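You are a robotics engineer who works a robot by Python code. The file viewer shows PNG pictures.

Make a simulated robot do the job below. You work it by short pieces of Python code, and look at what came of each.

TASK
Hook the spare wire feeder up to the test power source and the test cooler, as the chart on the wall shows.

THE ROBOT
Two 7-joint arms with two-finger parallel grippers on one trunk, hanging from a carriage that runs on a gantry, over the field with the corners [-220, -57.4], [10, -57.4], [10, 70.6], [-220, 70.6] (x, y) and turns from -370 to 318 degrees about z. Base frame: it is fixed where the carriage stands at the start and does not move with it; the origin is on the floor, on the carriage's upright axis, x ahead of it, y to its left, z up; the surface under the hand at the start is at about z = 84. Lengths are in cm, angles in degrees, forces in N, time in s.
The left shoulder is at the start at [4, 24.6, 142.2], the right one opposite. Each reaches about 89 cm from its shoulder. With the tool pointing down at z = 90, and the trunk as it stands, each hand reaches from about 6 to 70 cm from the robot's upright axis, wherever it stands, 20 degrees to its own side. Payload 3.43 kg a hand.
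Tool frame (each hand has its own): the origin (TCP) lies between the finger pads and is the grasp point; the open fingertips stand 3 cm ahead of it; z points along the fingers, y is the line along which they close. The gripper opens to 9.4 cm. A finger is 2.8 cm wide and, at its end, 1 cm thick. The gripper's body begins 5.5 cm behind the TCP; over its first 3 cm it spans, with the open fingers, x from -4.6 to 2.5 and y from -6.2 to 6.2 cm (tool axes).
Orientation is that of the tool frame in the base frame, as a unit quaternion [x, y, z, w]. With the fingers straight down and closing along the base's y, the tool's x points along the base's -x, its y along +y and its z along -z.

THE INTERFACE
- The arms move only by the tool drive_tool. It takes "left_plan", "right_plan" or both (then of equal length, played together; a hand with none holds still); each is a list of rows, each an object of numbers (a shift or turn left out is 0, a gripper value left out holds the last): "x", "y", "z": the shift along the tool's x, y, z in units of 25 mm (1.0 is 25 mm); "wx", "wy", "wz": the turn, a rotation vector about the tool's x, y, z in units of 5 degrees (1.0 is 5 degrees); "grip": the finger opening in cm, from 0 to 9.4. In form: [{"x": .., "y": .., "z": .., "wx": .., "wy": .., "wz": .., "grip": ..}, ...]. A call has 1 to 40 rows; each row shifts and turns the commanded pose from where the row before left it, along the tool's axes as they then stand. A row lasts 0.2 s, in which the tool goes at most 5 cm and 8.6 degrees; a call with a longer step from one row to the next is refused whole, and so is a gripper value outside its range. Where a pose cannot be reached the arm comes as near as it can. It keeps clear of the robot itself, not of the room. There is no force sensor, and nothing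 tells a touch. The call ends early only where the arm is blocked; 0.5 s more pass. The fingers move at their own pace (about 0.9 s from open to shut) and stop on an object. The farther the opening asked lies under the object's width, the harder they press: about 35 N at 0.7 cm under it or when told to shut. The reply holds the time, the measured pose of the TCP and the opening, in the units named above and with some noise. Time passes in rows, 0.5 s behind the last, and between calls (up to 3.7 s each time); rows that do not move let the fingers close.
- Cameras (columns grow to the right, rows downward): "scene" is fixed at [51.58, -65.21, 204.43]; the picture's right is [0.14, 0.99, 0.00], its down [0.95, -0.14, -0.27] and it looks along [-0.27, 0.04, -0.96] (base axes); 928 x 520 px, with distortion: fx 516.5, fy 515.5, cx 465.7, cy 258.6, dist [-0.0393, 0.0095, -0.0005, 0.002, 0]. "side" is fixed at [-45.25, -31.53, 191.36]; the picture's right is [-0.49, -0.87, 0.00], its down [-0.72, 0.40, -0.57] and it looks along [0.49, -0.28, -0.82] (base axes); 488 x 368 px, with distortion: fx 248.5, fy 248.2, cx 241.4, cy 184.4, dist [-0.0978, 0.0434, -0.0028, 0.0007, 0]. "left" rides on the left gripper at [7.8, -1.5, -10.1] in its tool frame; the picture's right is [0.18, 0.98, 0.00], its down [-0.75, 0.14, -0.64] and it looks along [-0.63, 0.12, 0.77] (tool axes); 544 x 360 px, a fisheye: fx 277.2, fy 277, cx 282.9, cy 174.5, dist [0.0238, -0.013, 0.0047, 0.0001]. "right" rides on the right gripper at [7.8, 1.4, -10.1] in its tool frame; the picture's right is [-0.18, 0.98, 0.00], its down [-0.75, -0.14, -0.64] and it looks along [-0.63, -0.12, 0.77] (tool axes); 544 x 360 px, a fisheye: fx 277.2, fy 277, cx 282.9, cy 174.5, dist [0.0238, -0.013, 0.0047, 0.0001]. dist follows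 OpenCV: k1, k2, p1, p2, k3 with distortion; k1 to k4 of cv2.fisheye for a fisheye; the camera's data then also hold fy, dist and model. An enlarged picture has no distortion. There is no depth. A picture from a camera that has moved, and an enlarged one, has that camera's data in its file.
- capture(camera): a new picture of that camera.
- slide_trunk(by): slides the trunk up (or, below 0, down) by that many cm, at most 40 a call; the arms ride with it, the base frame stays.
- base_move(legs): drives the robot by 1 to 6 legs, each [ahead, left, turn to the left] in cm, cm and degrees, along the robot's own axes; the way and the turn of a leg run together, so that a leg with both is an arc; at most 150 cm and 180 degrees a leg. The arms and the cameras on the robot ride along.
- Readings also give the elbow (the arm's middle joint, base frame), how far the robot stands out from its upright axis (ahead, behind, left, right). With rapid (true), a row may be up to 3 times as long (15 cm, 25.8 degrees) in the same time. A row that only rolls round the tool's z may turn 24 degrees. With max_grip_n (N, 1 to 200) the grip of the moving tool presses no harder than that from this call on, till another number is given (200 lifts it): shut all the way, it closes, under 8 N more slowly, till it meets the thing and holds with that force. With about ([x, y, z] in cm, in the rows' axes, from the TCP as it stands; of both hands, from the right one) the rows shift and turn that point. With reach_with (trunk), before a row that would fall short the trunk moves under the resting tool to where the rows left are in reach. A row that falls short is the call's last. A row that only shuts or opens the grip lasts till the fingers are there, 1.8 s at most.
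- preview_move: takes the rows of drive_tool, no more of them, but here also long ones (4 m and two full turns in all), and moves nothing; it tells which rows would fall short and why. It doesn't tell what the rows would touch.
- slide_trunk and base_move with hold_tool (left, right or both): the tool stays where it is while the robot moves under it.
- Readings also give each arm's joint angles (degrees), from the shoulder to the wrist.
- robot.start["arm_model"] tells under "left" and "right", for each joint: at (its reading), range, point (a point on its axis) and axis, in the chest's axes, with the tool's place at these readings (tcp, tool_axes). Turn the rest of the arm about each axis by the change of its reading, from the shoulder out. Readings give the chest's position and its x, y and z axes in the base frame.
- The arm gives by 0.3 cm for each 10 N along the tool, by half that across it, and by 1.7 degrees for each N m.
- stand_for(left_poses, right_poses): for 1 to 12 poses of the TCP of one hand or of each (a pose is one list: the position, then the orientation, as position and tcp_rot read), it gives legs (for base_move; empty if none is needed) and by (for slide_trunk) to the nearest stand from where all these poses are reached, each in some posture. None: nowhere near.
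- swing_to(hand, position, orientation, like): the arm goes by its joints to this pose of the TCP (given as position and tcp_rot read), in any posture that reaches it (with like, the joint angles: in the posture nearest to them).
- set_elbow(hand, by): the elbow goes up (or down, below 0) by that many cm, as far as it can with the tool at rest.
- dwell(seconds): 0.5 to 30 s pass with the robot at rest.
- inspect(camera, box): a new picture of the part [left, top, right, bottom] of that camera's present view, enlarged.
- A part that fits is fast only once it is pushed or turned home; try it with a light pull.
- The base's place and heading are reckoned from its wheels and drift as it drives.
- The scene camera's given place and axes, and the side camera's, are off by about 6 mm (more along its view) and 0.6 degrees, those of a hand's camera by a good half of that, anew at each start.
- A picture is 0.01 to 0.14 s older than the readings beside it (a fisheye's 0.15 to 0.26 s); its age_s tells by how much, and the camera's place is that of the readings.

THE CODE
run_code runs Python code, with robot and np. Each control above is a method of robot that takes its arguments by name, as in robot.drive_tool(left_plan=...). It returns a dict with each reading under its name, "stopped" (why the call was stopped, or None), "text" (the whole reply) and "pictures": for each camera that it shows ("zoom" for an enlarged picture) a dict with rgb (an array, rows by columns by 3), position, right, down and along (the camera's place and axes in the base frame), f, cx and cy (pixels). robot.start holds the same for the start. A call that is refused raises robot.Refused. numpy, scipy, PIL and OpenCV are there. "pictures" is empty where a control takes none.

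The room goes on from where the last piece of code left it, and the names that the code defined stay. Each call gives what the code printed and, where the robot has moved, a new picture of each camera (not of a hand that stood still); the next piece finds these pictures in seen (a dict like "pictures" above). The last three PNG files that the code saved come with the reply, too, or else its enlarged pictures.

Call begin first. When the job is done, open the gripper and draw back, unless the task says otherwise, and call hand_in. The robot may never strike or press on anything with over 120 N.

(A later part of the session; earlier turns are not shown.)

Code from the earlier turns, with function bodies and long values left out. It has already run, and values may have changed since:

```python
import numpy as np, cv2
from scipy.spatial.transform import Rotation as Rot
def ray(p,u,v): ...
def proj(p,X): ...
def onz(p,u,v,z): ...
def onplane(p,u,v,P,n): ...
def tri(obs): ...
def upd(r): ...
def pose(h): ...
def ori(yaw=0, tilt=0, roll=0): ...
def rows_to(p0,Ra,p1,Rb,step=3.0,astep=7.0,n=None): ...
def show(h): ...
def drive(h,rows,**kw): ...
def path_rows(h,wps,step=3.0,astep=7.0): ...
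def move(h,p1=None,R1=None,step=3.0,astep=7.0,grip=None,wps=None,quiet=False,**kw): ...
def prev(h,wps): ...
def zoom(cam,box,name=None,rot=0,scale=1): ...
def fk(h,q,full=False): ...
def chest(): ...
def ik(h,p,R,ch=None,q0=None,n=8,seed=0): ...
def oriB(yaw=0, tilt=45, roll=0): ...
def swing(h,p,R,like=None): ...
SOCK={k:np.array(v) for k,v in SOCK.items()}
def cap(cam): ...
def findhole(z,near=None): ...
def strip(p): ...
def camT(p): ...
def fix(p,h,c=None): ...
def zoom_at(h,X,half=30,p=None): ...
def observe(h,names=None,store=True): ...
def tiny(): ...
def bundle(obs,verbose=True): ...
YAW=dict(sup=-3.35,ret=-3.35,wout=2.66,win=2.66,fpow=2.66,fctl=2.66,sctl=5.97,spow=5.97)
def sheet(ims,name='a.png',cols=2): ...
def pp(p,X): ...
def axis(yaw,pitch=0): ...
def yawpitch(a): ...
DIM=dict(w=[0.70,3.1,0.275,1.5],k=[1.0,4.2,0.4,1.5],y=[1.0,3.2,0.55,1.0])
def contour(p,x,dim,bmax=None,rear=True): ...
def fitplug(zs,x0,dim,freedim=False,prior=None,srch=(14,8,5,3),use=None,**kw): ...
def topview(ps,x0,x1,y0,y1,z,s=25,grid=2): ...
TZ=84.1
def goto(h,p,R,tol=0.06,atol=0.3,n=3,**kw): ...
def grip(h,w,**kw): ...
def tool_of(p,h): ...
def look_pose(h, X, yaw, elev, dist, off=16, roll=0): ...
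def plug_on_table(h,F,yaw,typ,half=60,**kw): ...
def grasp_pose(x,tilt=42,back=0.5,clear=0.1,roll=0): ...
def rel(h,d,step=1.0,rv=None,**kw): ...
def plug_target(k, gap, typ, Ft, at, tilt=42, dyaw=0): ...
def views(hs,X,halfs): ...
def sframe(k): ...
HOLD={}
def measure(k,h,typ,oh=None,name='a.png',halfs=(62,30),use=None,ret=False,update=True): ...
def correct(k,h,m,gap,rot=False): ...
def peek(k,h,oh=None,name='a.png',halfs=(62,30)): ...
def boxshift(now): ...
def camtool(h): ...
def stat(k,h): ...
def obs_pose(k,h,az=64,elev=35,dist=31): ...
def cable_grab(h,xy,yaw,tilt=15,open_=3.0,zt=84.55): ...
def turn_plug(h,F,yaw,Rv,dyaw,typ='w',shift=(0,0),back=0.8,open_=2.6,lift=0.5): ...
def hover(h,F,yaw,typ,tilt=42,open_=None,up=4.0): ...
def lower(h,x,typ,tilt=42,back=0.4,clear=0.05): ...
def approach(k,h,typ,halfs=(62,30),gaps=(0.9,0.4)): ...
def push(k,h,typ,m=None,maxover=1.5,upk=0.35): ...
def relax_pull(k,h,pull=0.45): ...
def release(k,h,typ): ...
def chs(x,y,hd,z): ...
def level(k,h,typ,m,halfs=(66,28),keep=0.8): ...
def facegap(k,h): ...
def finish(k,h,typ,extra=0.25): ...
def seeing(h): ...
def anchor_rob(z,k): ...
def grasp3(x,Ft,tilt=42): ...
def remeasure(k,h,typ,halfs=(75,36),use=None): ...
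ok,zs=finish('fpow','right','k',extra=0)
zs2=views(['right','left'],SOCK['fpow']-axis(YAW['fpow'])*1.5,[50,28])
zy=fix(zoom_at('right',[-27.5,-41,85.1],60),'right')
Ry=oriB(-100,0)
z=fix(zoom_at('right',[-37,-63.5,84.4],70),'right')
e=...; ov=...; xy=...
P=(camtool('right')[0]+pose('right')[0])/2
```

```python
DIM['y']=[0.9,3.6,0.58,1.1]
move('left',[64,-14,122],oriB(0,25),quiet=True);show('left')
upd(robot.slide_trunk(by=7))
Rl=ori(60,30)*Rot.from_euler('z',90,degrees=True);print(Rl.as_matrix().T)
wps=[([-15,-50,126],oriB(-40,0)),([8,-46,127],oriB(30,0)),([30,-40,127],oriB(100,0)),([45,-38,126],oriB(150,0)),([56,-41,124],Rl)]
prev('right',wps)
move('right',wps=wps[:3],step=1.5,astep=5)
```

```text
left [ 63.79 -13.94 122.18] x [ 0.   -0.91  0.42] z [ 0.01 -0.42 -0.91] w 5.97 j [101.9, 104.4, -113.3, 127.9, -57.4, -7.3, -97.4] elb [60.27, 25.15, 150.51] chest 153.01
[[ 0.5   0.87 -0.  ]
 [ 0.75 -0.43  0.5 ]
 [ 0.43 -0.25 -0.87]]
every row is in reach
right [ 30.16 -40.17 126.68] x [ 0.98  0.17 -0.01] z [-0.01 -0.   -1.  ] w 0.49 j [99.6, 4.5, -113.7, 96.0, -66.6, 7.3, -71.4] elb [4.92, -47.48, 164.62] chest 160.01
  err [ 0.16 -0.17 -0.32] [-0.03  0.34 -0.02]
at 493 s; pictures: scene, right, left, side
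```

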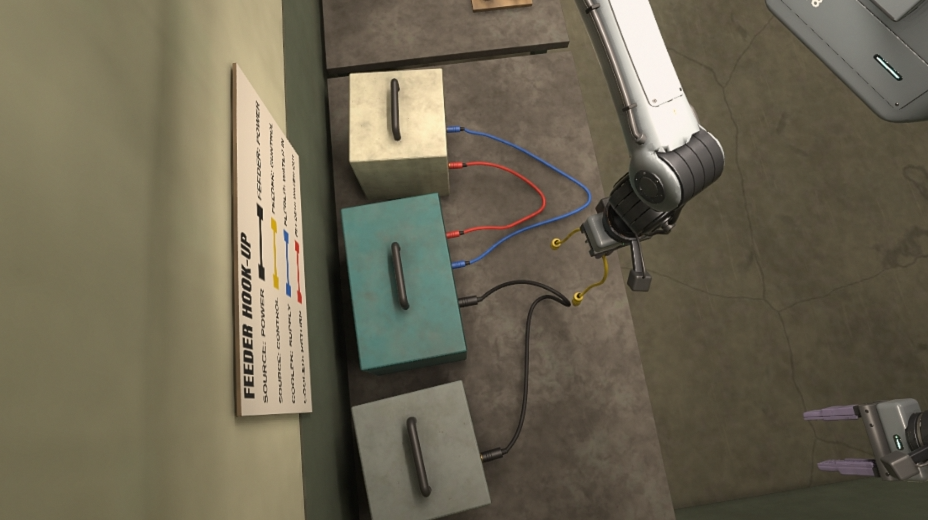

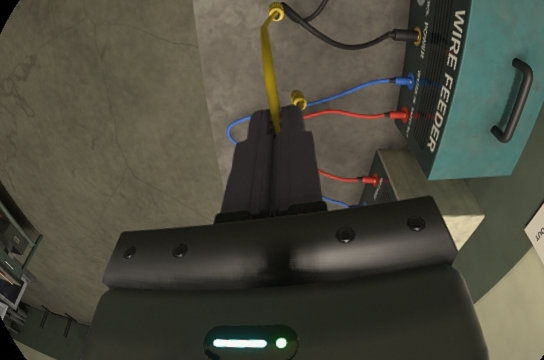

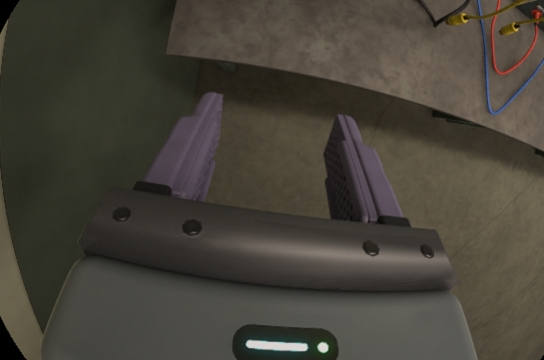

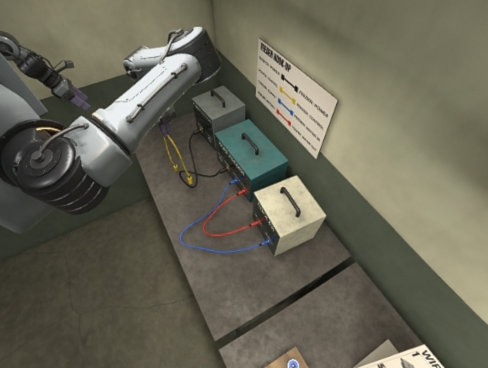

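```python
move('right',wps=[([45,-38,126],oriB(150,0)),([55,-40,123],Rl)],step=1.2,astep=4)
robot.dwell(seconds=1.5)
a=zoom('scene',[500,330,700,470]);b=zoom('side',[110,90,210,190]);
sheet([a,b],cols=1)
```

```text
right [ 54.86 -40.18 123.03] x [ 0.5   0.86 -0.  ] z [ 0.43 -0.25 -0.87] w 0.5 j [86.4, -22.6, -116.5, 53.5, -47.2, -10.5, -132.8] elb [17.05, -37.2, 156.88] chest 159.94
  err [-0.14 -0.18  0.03] [-0.08 -0.03 -0.14]
at 504 s; pictures: scene, right, side, a.png
```

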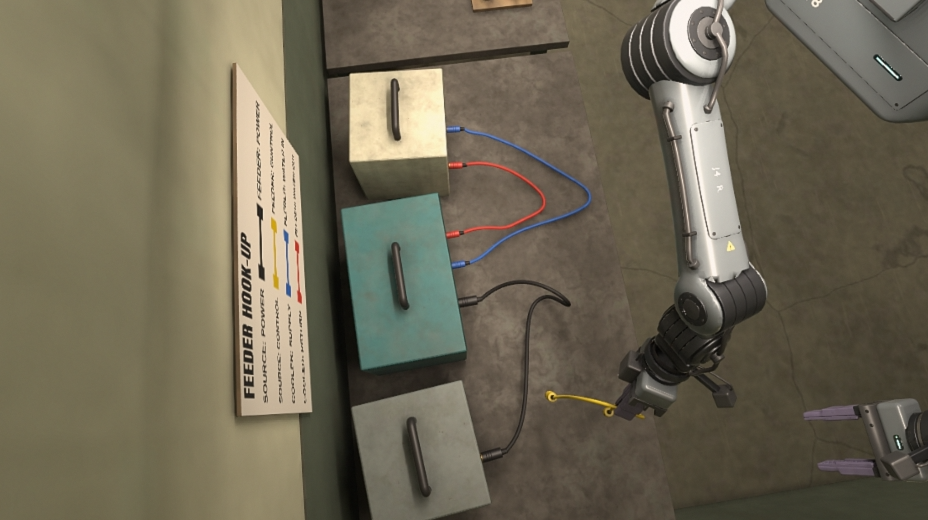

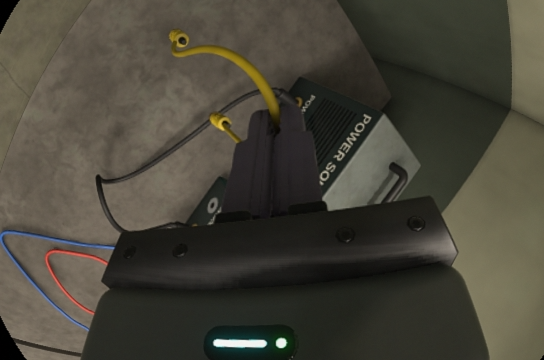

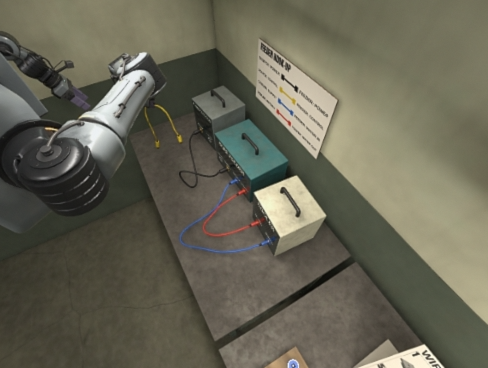

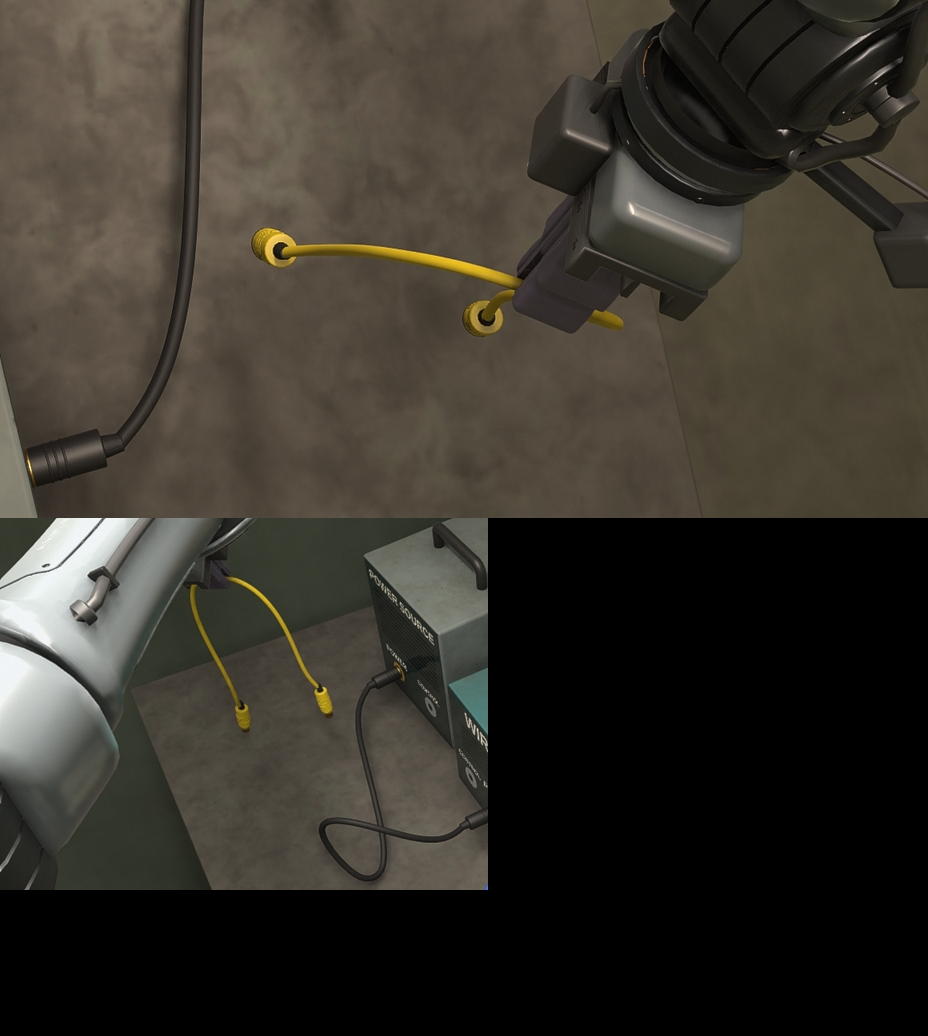

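```python
T1=tri([(a,268,242),(b,327,198)]);T2=tri([(a,478,318),(b,246,213)]);print(T1,T2)
zl=min(T1[0][2],T2[0][2]);zh=max(T1[0][2],T2[0][2])
d=zl-84.6;print('drop',d)
upd(robot.slide_trunk(by=-float(d)));P0=pose('right')[0];print(P0)
rad=P0[2]-87.5;dirv=-axis(58)
wps=[(P0+dirv*(rad+1.0)*np.sin(t)+np.array([0,0,rad*(np.cos(t)-1)])-[0,0,1.5*np.sin(2*t)],Rl) for t in np.radians([15,30,45,60,72])]
print(wps[-1][0]);prev('right',wps)
move('right',wps=wps,step=1.0)
zoom('scene',[460,260,680,460],'a.png');
```

```text
(array([ 52.81, -48.8 ,  94.55]), array([0.34, 0.34])) (array([ 58.66, -37.37,  91.88]), array([0.47, 0.47]))
drop 7.281924475201393
[ 54.92 -40.07 115.82]
[ 31.27 -25.29  95.37]
every row is in reach
right [ 31.07 -25.3   95.18] x [ 0.5   0.86 -0.  ] z [ 0.43 -0.25 -0.86] w 0.5 j [63.3, -4.4, -132.3, 90.5, -28.5, -52.4, -131.2] elb [6.92, -41.27, 135.55] chest 152.66
  err [-0.2  -0.01 -0.19] [-0.16 -0.11 -0.25]
at 518 s; pictures: scene, right, left, side, a.png
```

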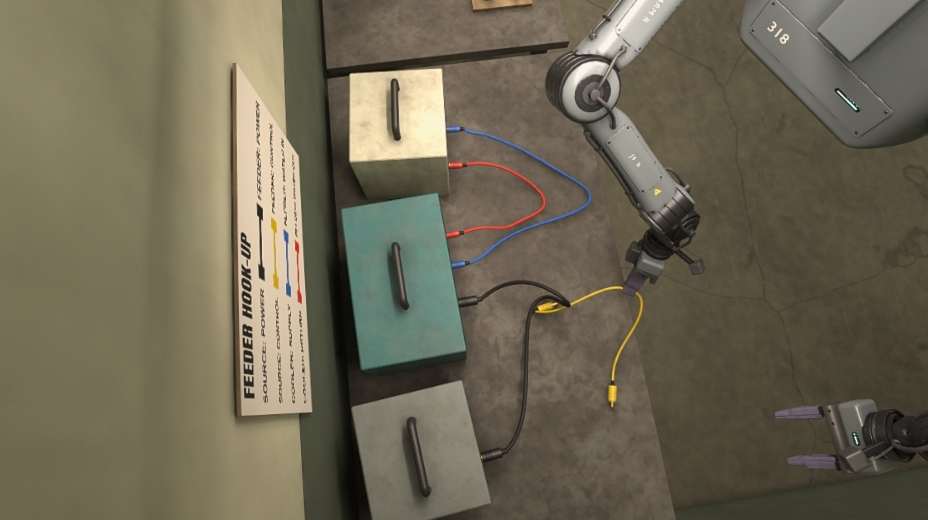

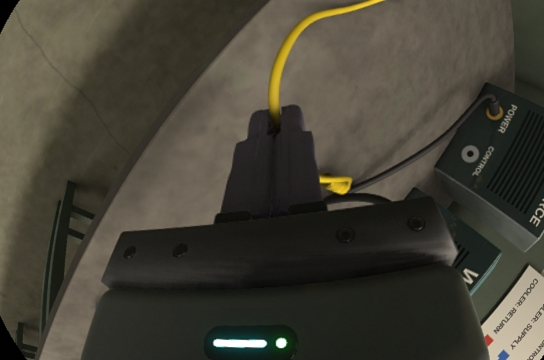

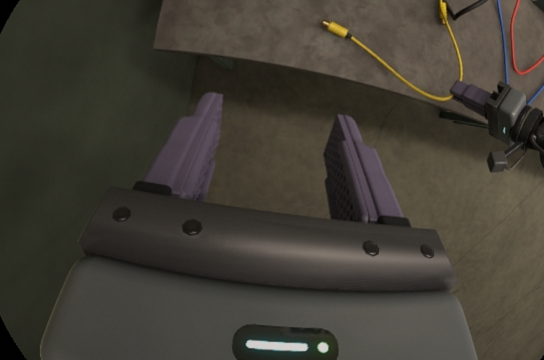

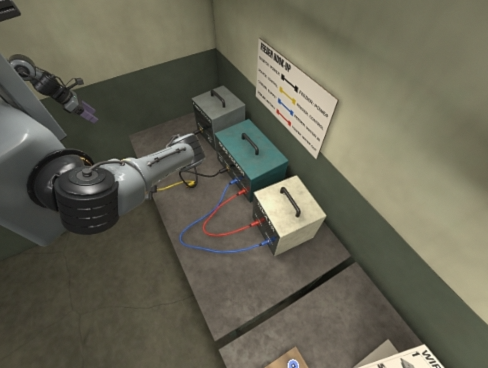

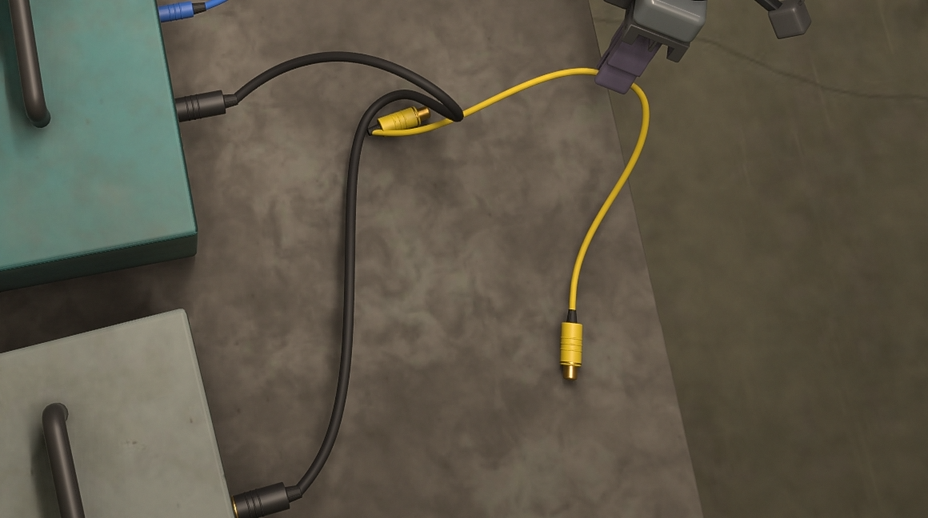

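```python
move('right',wps=[([34,-27,93],None),([33.5,-26.5,88],None)],step=0.8)
grip('right',3.0,max_grip_n=200)
move('right',wps=[([32.5,-26,96],None),([25,-30,108],None)],step=1.5,quiet=True)
move('right',[8,-45,112],oriB(60,40),quiet=True);show('right')
s1=zoom('scene',[460,260,680,460]);sheet(topview([s1],22,68,-60,-18,84.9,20)+[zoom('side',[140,130,220,210])],cols=2)
```

```text
right [ 33.48 -26.46  88.13] x [ 0.5   0.86 -0.  ] z [ 0.43 -0.25 -0.87] w 0.5 j [53.4, -7.1, -134.0, 71.5, -17.0, -44.7, -144.3] elb [6.74, -37.32, 130.83] chest 152.67
  err [-0.02  0.04  0.13] [0.12 0.23 0.1 ]
right width 3.01 None
right [  8.1  -44.78 111.97] x [ 0.66 -0.39  0.64] z [ 0.56 -0.32 -0.77] w 3.01 j [64.2, 71.4, -115.1, 131.4, -2.4, -37.8, -105.2] elb [-33.1, -42.54, 145.88] chest 152.61
at 529 s; pictures: scene, right, side, a.png
```

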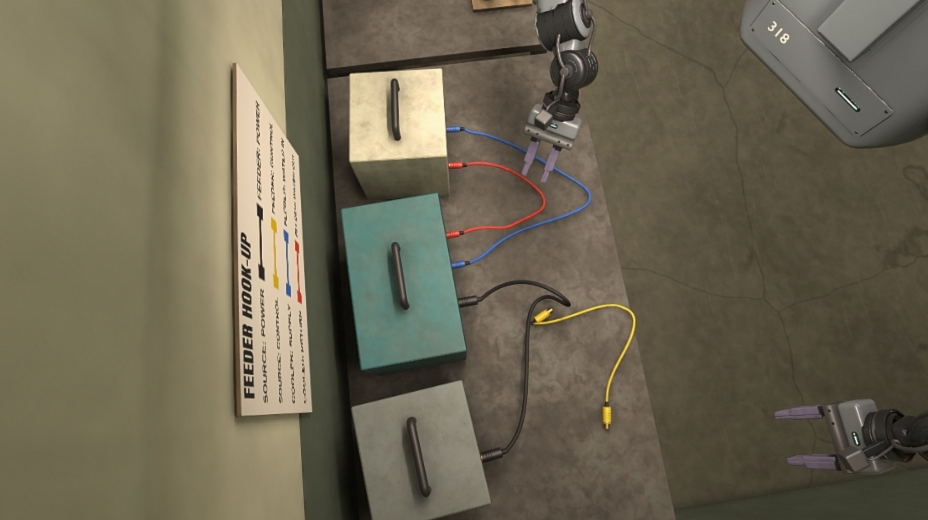

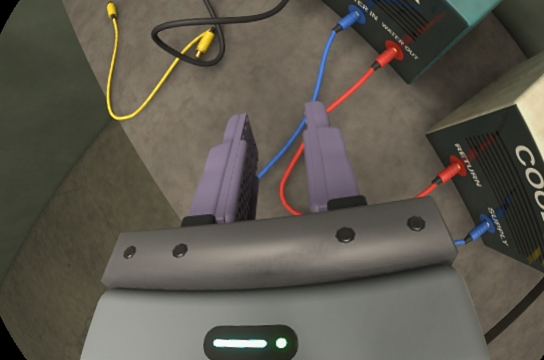

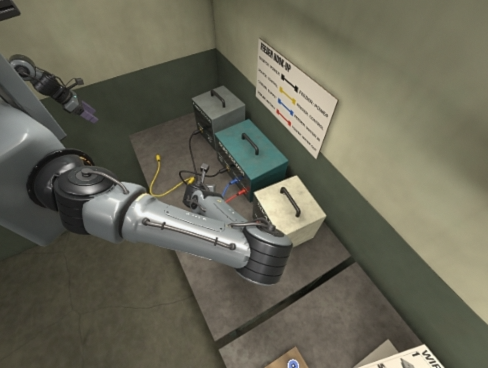

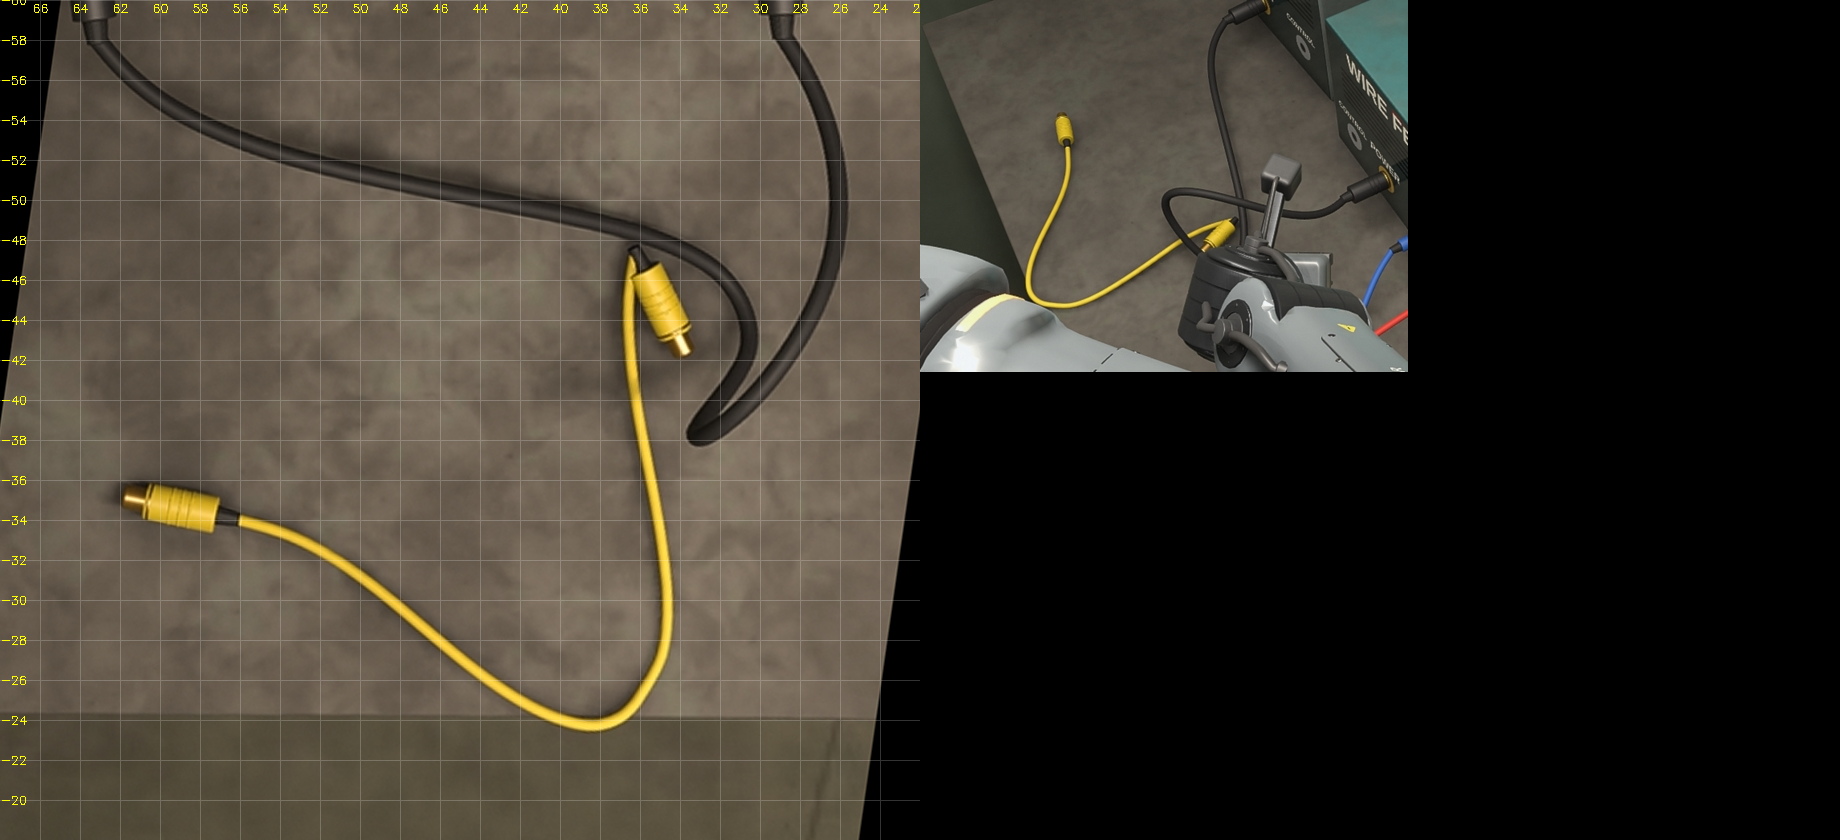

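```python
upd(robot.slide_trunk(by=-8))
move('left',wps=[([60,-28,104],oriB(20,30)),([58,-30,97],oriB(30,35))],quiet=True);robot.dwell(seconds=.5)
za=fix(zoom_at('left',[59.5,-34.6,85],55),'left')
move('left',[57,-34,94],oriB(70,40),quiet=True)
x1,ov1=hover('left',(60.3,-34.7),80,'y');show('left')
zb=fix(zoom_at('left',x1[:3],60),'left')
xf,e,ov=fitplug([za,zb],x1,DIM['y'],srch=(14,8,5,3));print(xf,e);sheet(ov)
```

```text
plug [ 60.2  -34.5   85.    79.88   0.02] res 0.47
left [ 56.69 -34.19  91.36] x [ 0.73 -0.12  0.67] z [ 0.66 -0.11 -0.74] w 3.55 j [45.9, 31.2, -80.8, 79.1, -65.5, -74.6, 0.2] elb [56.55, -7.75, 123.53] chest 144.52
[ 60.19 -34.51  85.05  80.02  -2.11   0.9    3.6    0.58   1.1 ] 0.506594549774979
at 537 s; pictures: scene, right, left, side, a.png
```

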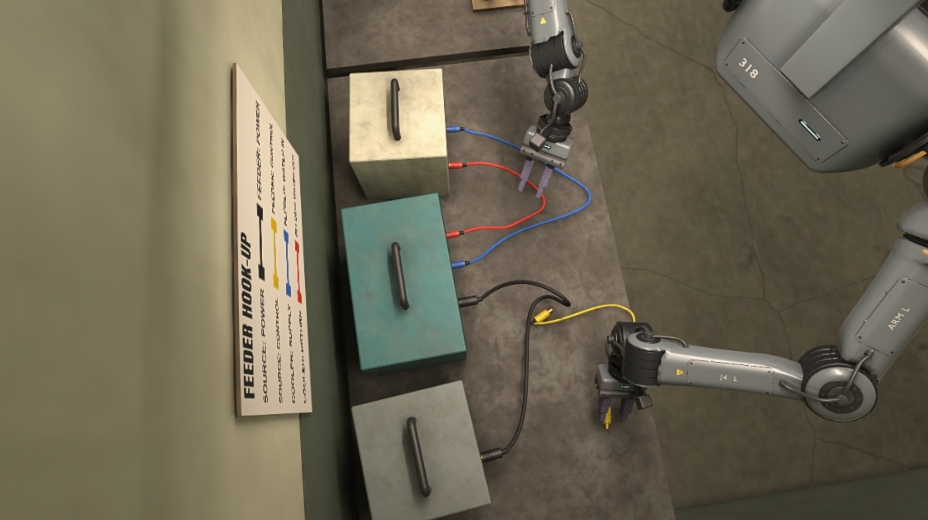

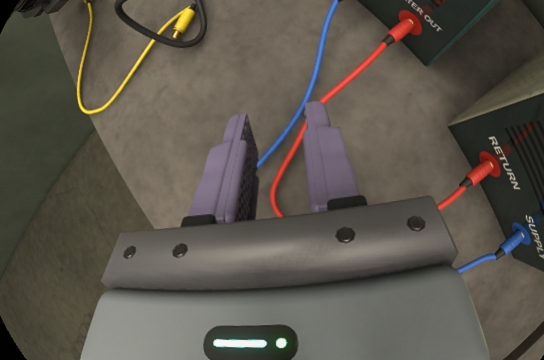

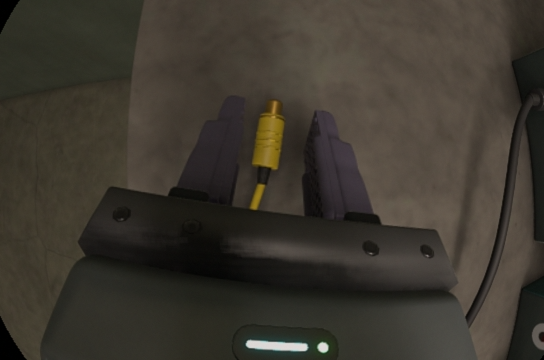

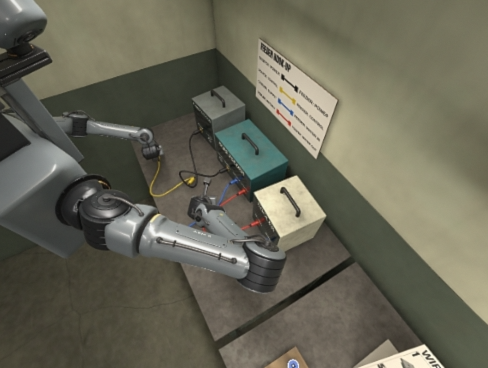

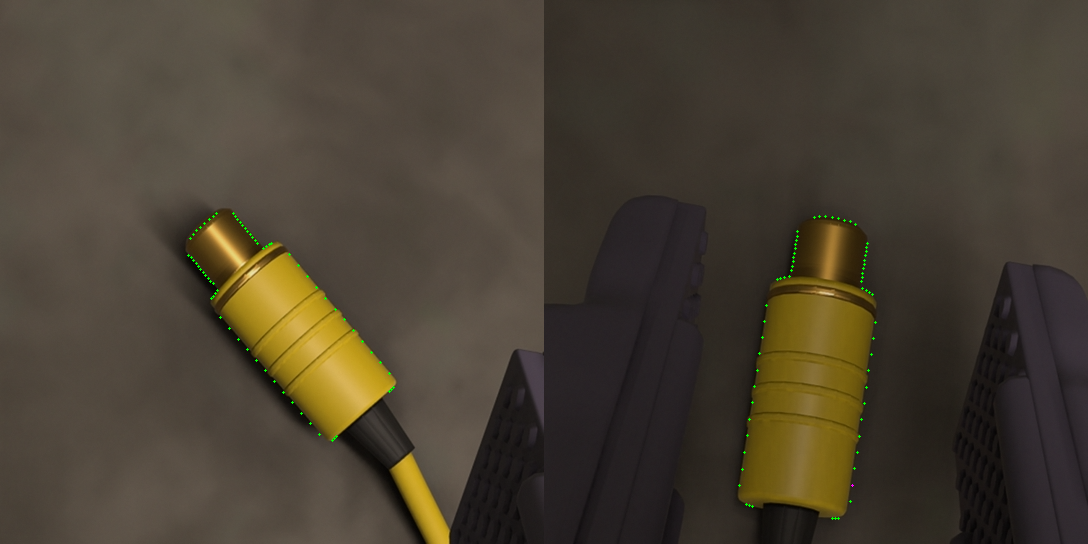

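```python
x2,ov2=lower('left',x1,'y',back=0.45,clear=0.05)
z=zoom_at('left',x2[:3],80);grip('left',0);sheet([ov2,z])
P=pose('left')[0]
move('left',wps=[(P+[0,0,3],None),([68,-37,97],oriB(55,42)),([73,-39,112],oriB(25,42)),([73,-40,121],oriB(10,42))],step=1.0,astep=4)
```

```text
left at [ 56.66 -33.78  88.22] err [-0.09  0.1  -0.1 ] [ 0.01 -0.15 -0.2 ] w 3.55 j [47.5, 30.1, -88.6, 75.5, -55.7, -71.1, -3.6]
plug [ 59.96 -34.39  85.    80.11   0.  ] res 0.45
TCP [ 56.57 -33.8   87.33] [ 56.58 -33.95  87.42] want [ 56.51 -33.79  87.32]
left width 1.68 None
left [ 73.07 -40.01 120.98] x [ 0.13 -0.73  0.67] z [ 0.12 -0.66 -0.74] w 1.65 j [98.7, 68.1, -109.0, 95.2, -37.3, -4.8, -81.3] elb [66.95, 5.26, 146.29] chest 144.98
  err [ 0.07 -0.01 -0.02] [-0.02  0.05  0.32]
at 550 s; pictures: scene, left, side, a.png
```

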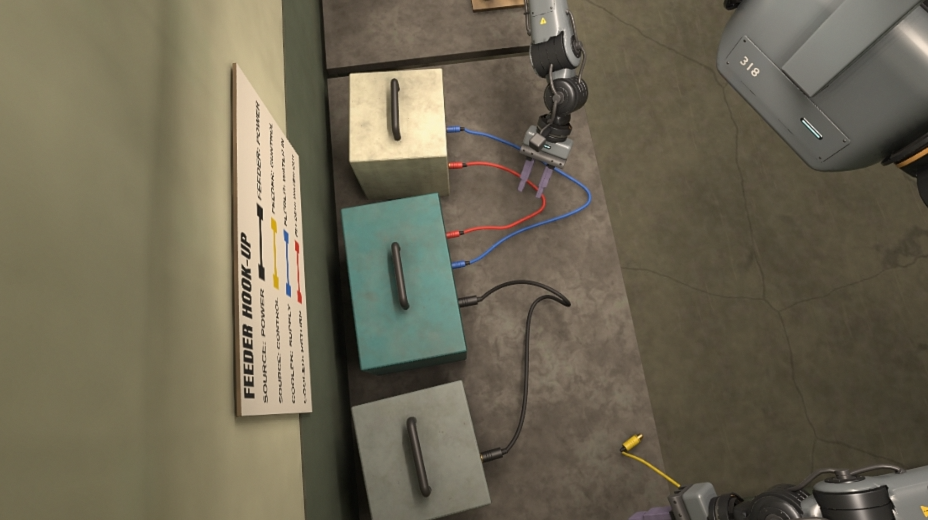

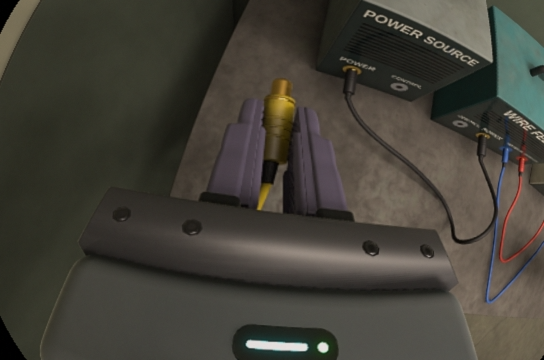

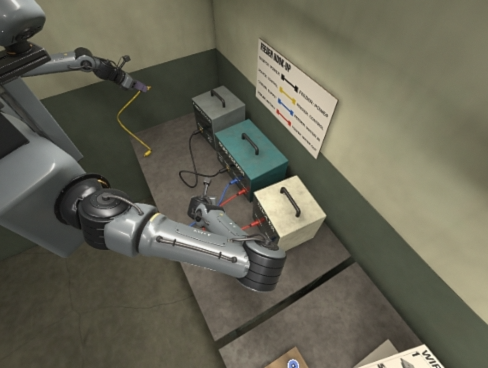

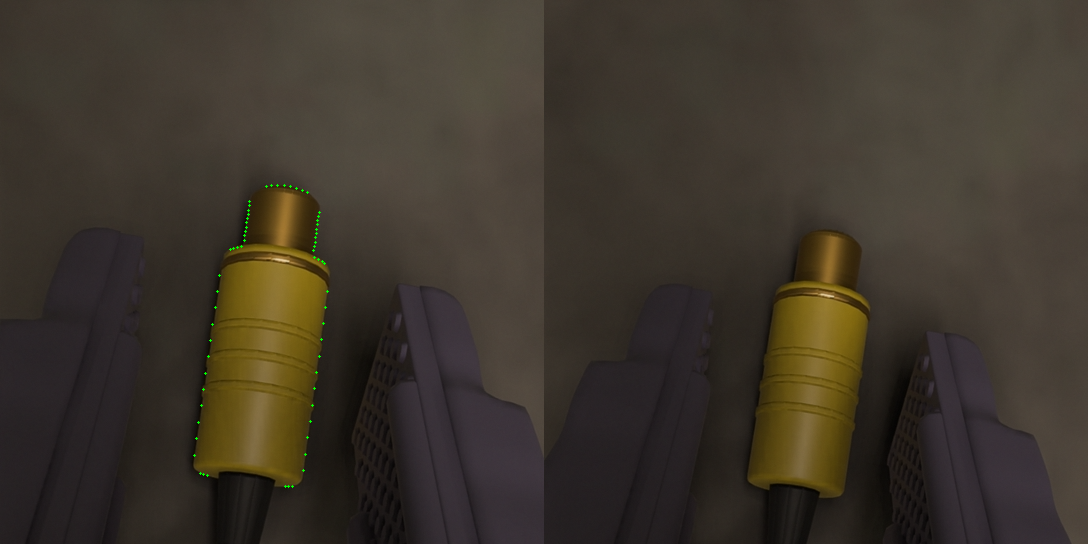

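```python
pt,Rt=plug_target('sctl',2.5,'y',*HOLD['left']);print(pt)
move('left',wps=[([68,-55,121],Rt),([62,-56,112],Rt),([56,-56,102],Rt)],step=1.0,astep=4)
```

```text
[ 52.48 -57.57  91.24]
left [ 56.03 -55.86 102.11] x [ 0.08 -0.74  0.67] z [ 0.07 -0.67 -0.74] w 1.65 j [76.1, 30.9, -111.4, 71.0, -18.4, -15.0, -76.4] elb [59.58, -14.21, 136.73] chest 145.12
  err [0.03 0.14 0.11] [-0.24  0.07 -0.1 ]
at 560 s; pictures: scene, left, side
```

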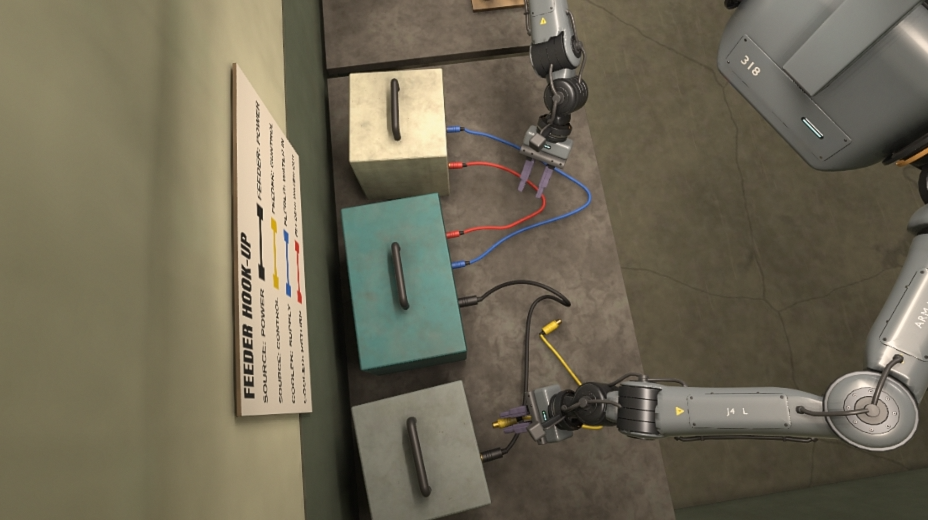

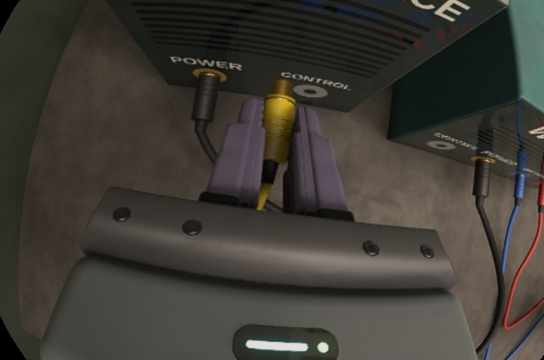

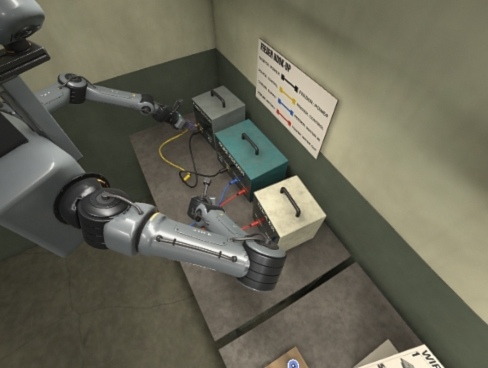

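```python
move('left',wps=[([55.5,-56,93],Rt),(pt,Rt)],step=0.8,astep=4)
move('right',[8,-45,116],None,quiet=True)
r=upd(robot.slide_trunk(by=-11,hold_tool='left'));print(r['stopped']);show('right')
rp=obs_pose('sctl','right',az=68,elev=42,dist=31);print(rp[0],rp[1].as_matrix()[:,2],ik('right',*rp,n=3)[:1])
prev('right',[([22,-50,104],oriB(65,58)),rp])
s1=zoom('scene',[460,260,680,460]);sheet(topview([s1],22,68,-64,-22,84.9,20)+[zoom('side',[140,130,220,210])],cols=2)
```

```text
left [ 52.24 -57.62  91.08] x [ 0.08 -0.74  0.66] z [ 0.07 -0.66 -0.75] w 1.65 j [63.3, 16.3, -112.3, 47.8, -10.4, -10.3, -79.4] elb [52.4, -17.57, 129.19] chest 145.12
  err [-0.24 -0.05 -0.16] [ 0.35  0.03 -0.07]
right [  8.15 -44.96 114.32] x [ 0.66 -0.38  0.64] z [ 0.56 -0.32 -0.77] w 3.01 j [77.8, 78.3, -106.4, 143.5, -29.8, -37.2, -83.7] elb [-35.13, -41.15, 142.18] chest 145.12
  err [ 0.15  0.04 -1.68] [ 0.08 -0.13  0.05]
None
right [  8.09 -44.88 103.26] x [ 0.66 -0.38  0.64] z [ 0.56 -0.32 -0.76] w 3.01 j [80.8, 78.3, -108.6, 143.9, -30.5, -36.9, -82.5] elb [-35.07, -41.14, 131.03] chest 133.84
[ 36.77 -54.87  96.07] [ 0.86 -0.25 -0.44] [(54, array([  53.,   33.,  -86.,   90.,   -3.,  -17., -116.]), array([-14., -47., 116.]))]
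every row is in reach
at 568 s; pictures: scene, right, left, side, a.png
```

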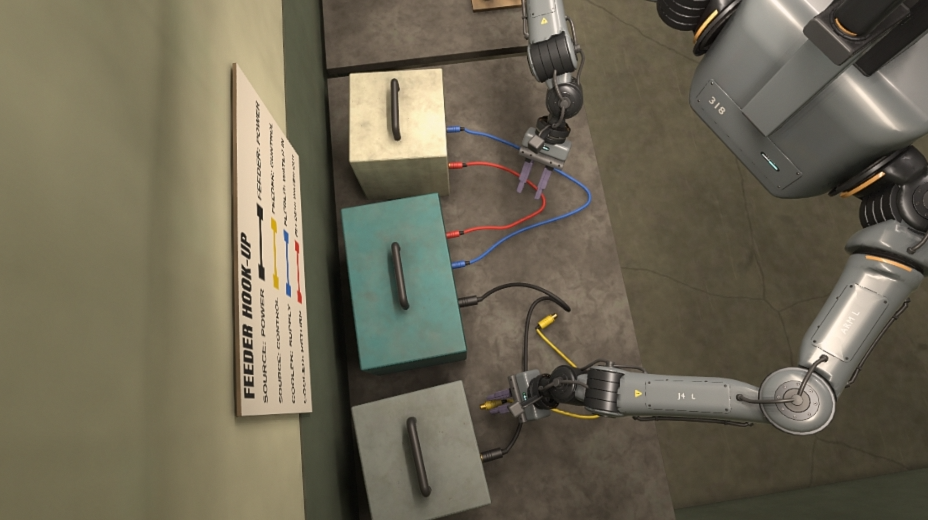

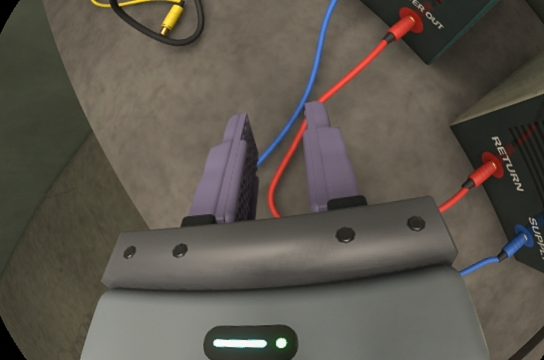

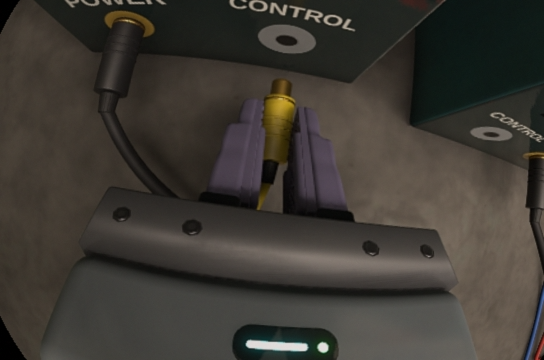

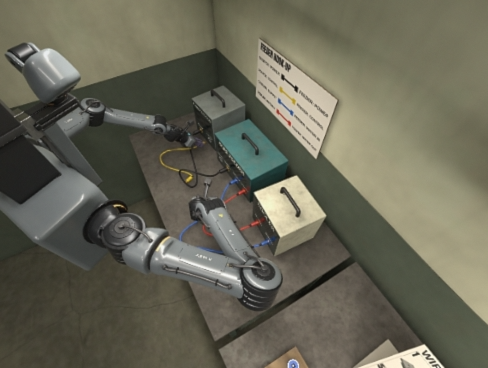

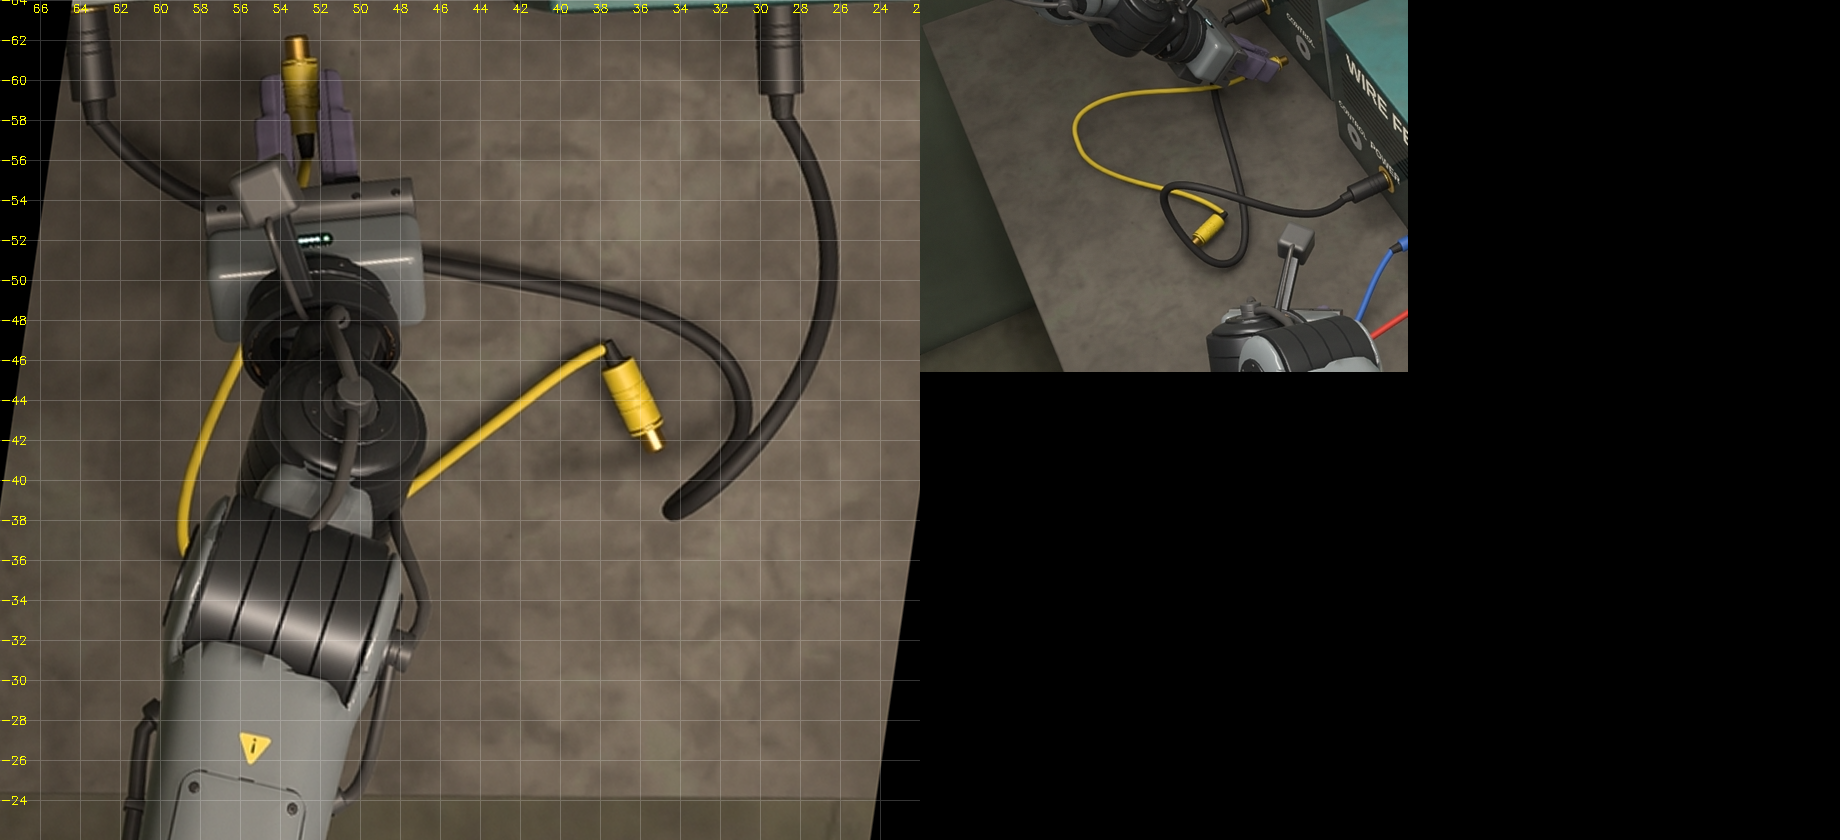

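```python
move('right',wps=[([22,-50,104],oriB(65,58)),rp],grip=5.0)
goto('left',pt,Rt,n=1);robot.dwell(seconds=.5)
ov=remeasure('sctl','left','y');sheet(ov,'b.png')
m=approach('sctl','left','y',halfs=(64,30))
```

```text
right [ 36.59 -55.28  95.52] x [ 0.42 -0.12  0.9 ] z [ 0.86 -0.25 -0.44] w 5.01 j [66.5, 32.1, -106.3, 89.8, 7.0, -16.2, -104.2] elb [-11.54, -49.23, 121.08] chest 133.87
  err [-0.18 -0.41 -0.55] [ 0.09 -0.02 -0.17]
left at [ 52.41 -57.55  91.46] err [-0.07  0.02  0.22] [-0.16  0.15 -0.13] w 1.65 j [76.5, 27.1, -110.7, 71.1, -20.7, -17.9, -73.9]
[ 52.72 -61.07  88.95   5.79   0.03] [ 52.75 -61.11  88.75   5.39  -1.91] 0.4188865842875179
(array([ 0.94, -0.03,  4.24]), array([0.72, 0.01, 0.69]))
{'lat': -0.104, 'up': -0.202, 'gap': 2.448, 'dyaw': 0.171, 'dpitch': -1.538} res 0.45 anch [([-0.12, -0.05], 73), ([-0.05, 0.03], 73)] hold [ 0.94 -0.02  4.24]
{'lat': 0.126, 'up': -0.085, 'gap': 1.007, 'dyaw': 0.041, 'dpitch': -1.587} res 0.54 anch [([0.1, -0.04], 73), ([-0.05, 0.02], 73)] hold [ 0.93 -0.01  4.28]
{'lat': -0.163, 'up': -0.1, 'gap': 0.333, 'dyaw': 0.247, 'dpitch': -1.611} res 0.47 anch [([-0.02, -0.17], 64), ([-0.05, 0.02], 65)] hold [ 0.93 -0.01  4.29]
{'lat': 0.016, 'up': 0.053, 'gap': 0.466, 'dyaw': 0.13, 'dpitch': -1.965} res 0.47 anch [([0.08, 0.04], 64), ([-0.04, 0.03], 64)] hold [ 0.93 -0.01  4.27]
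at 576 s; pictures: scene, right, left, side, b.png, a.png
```

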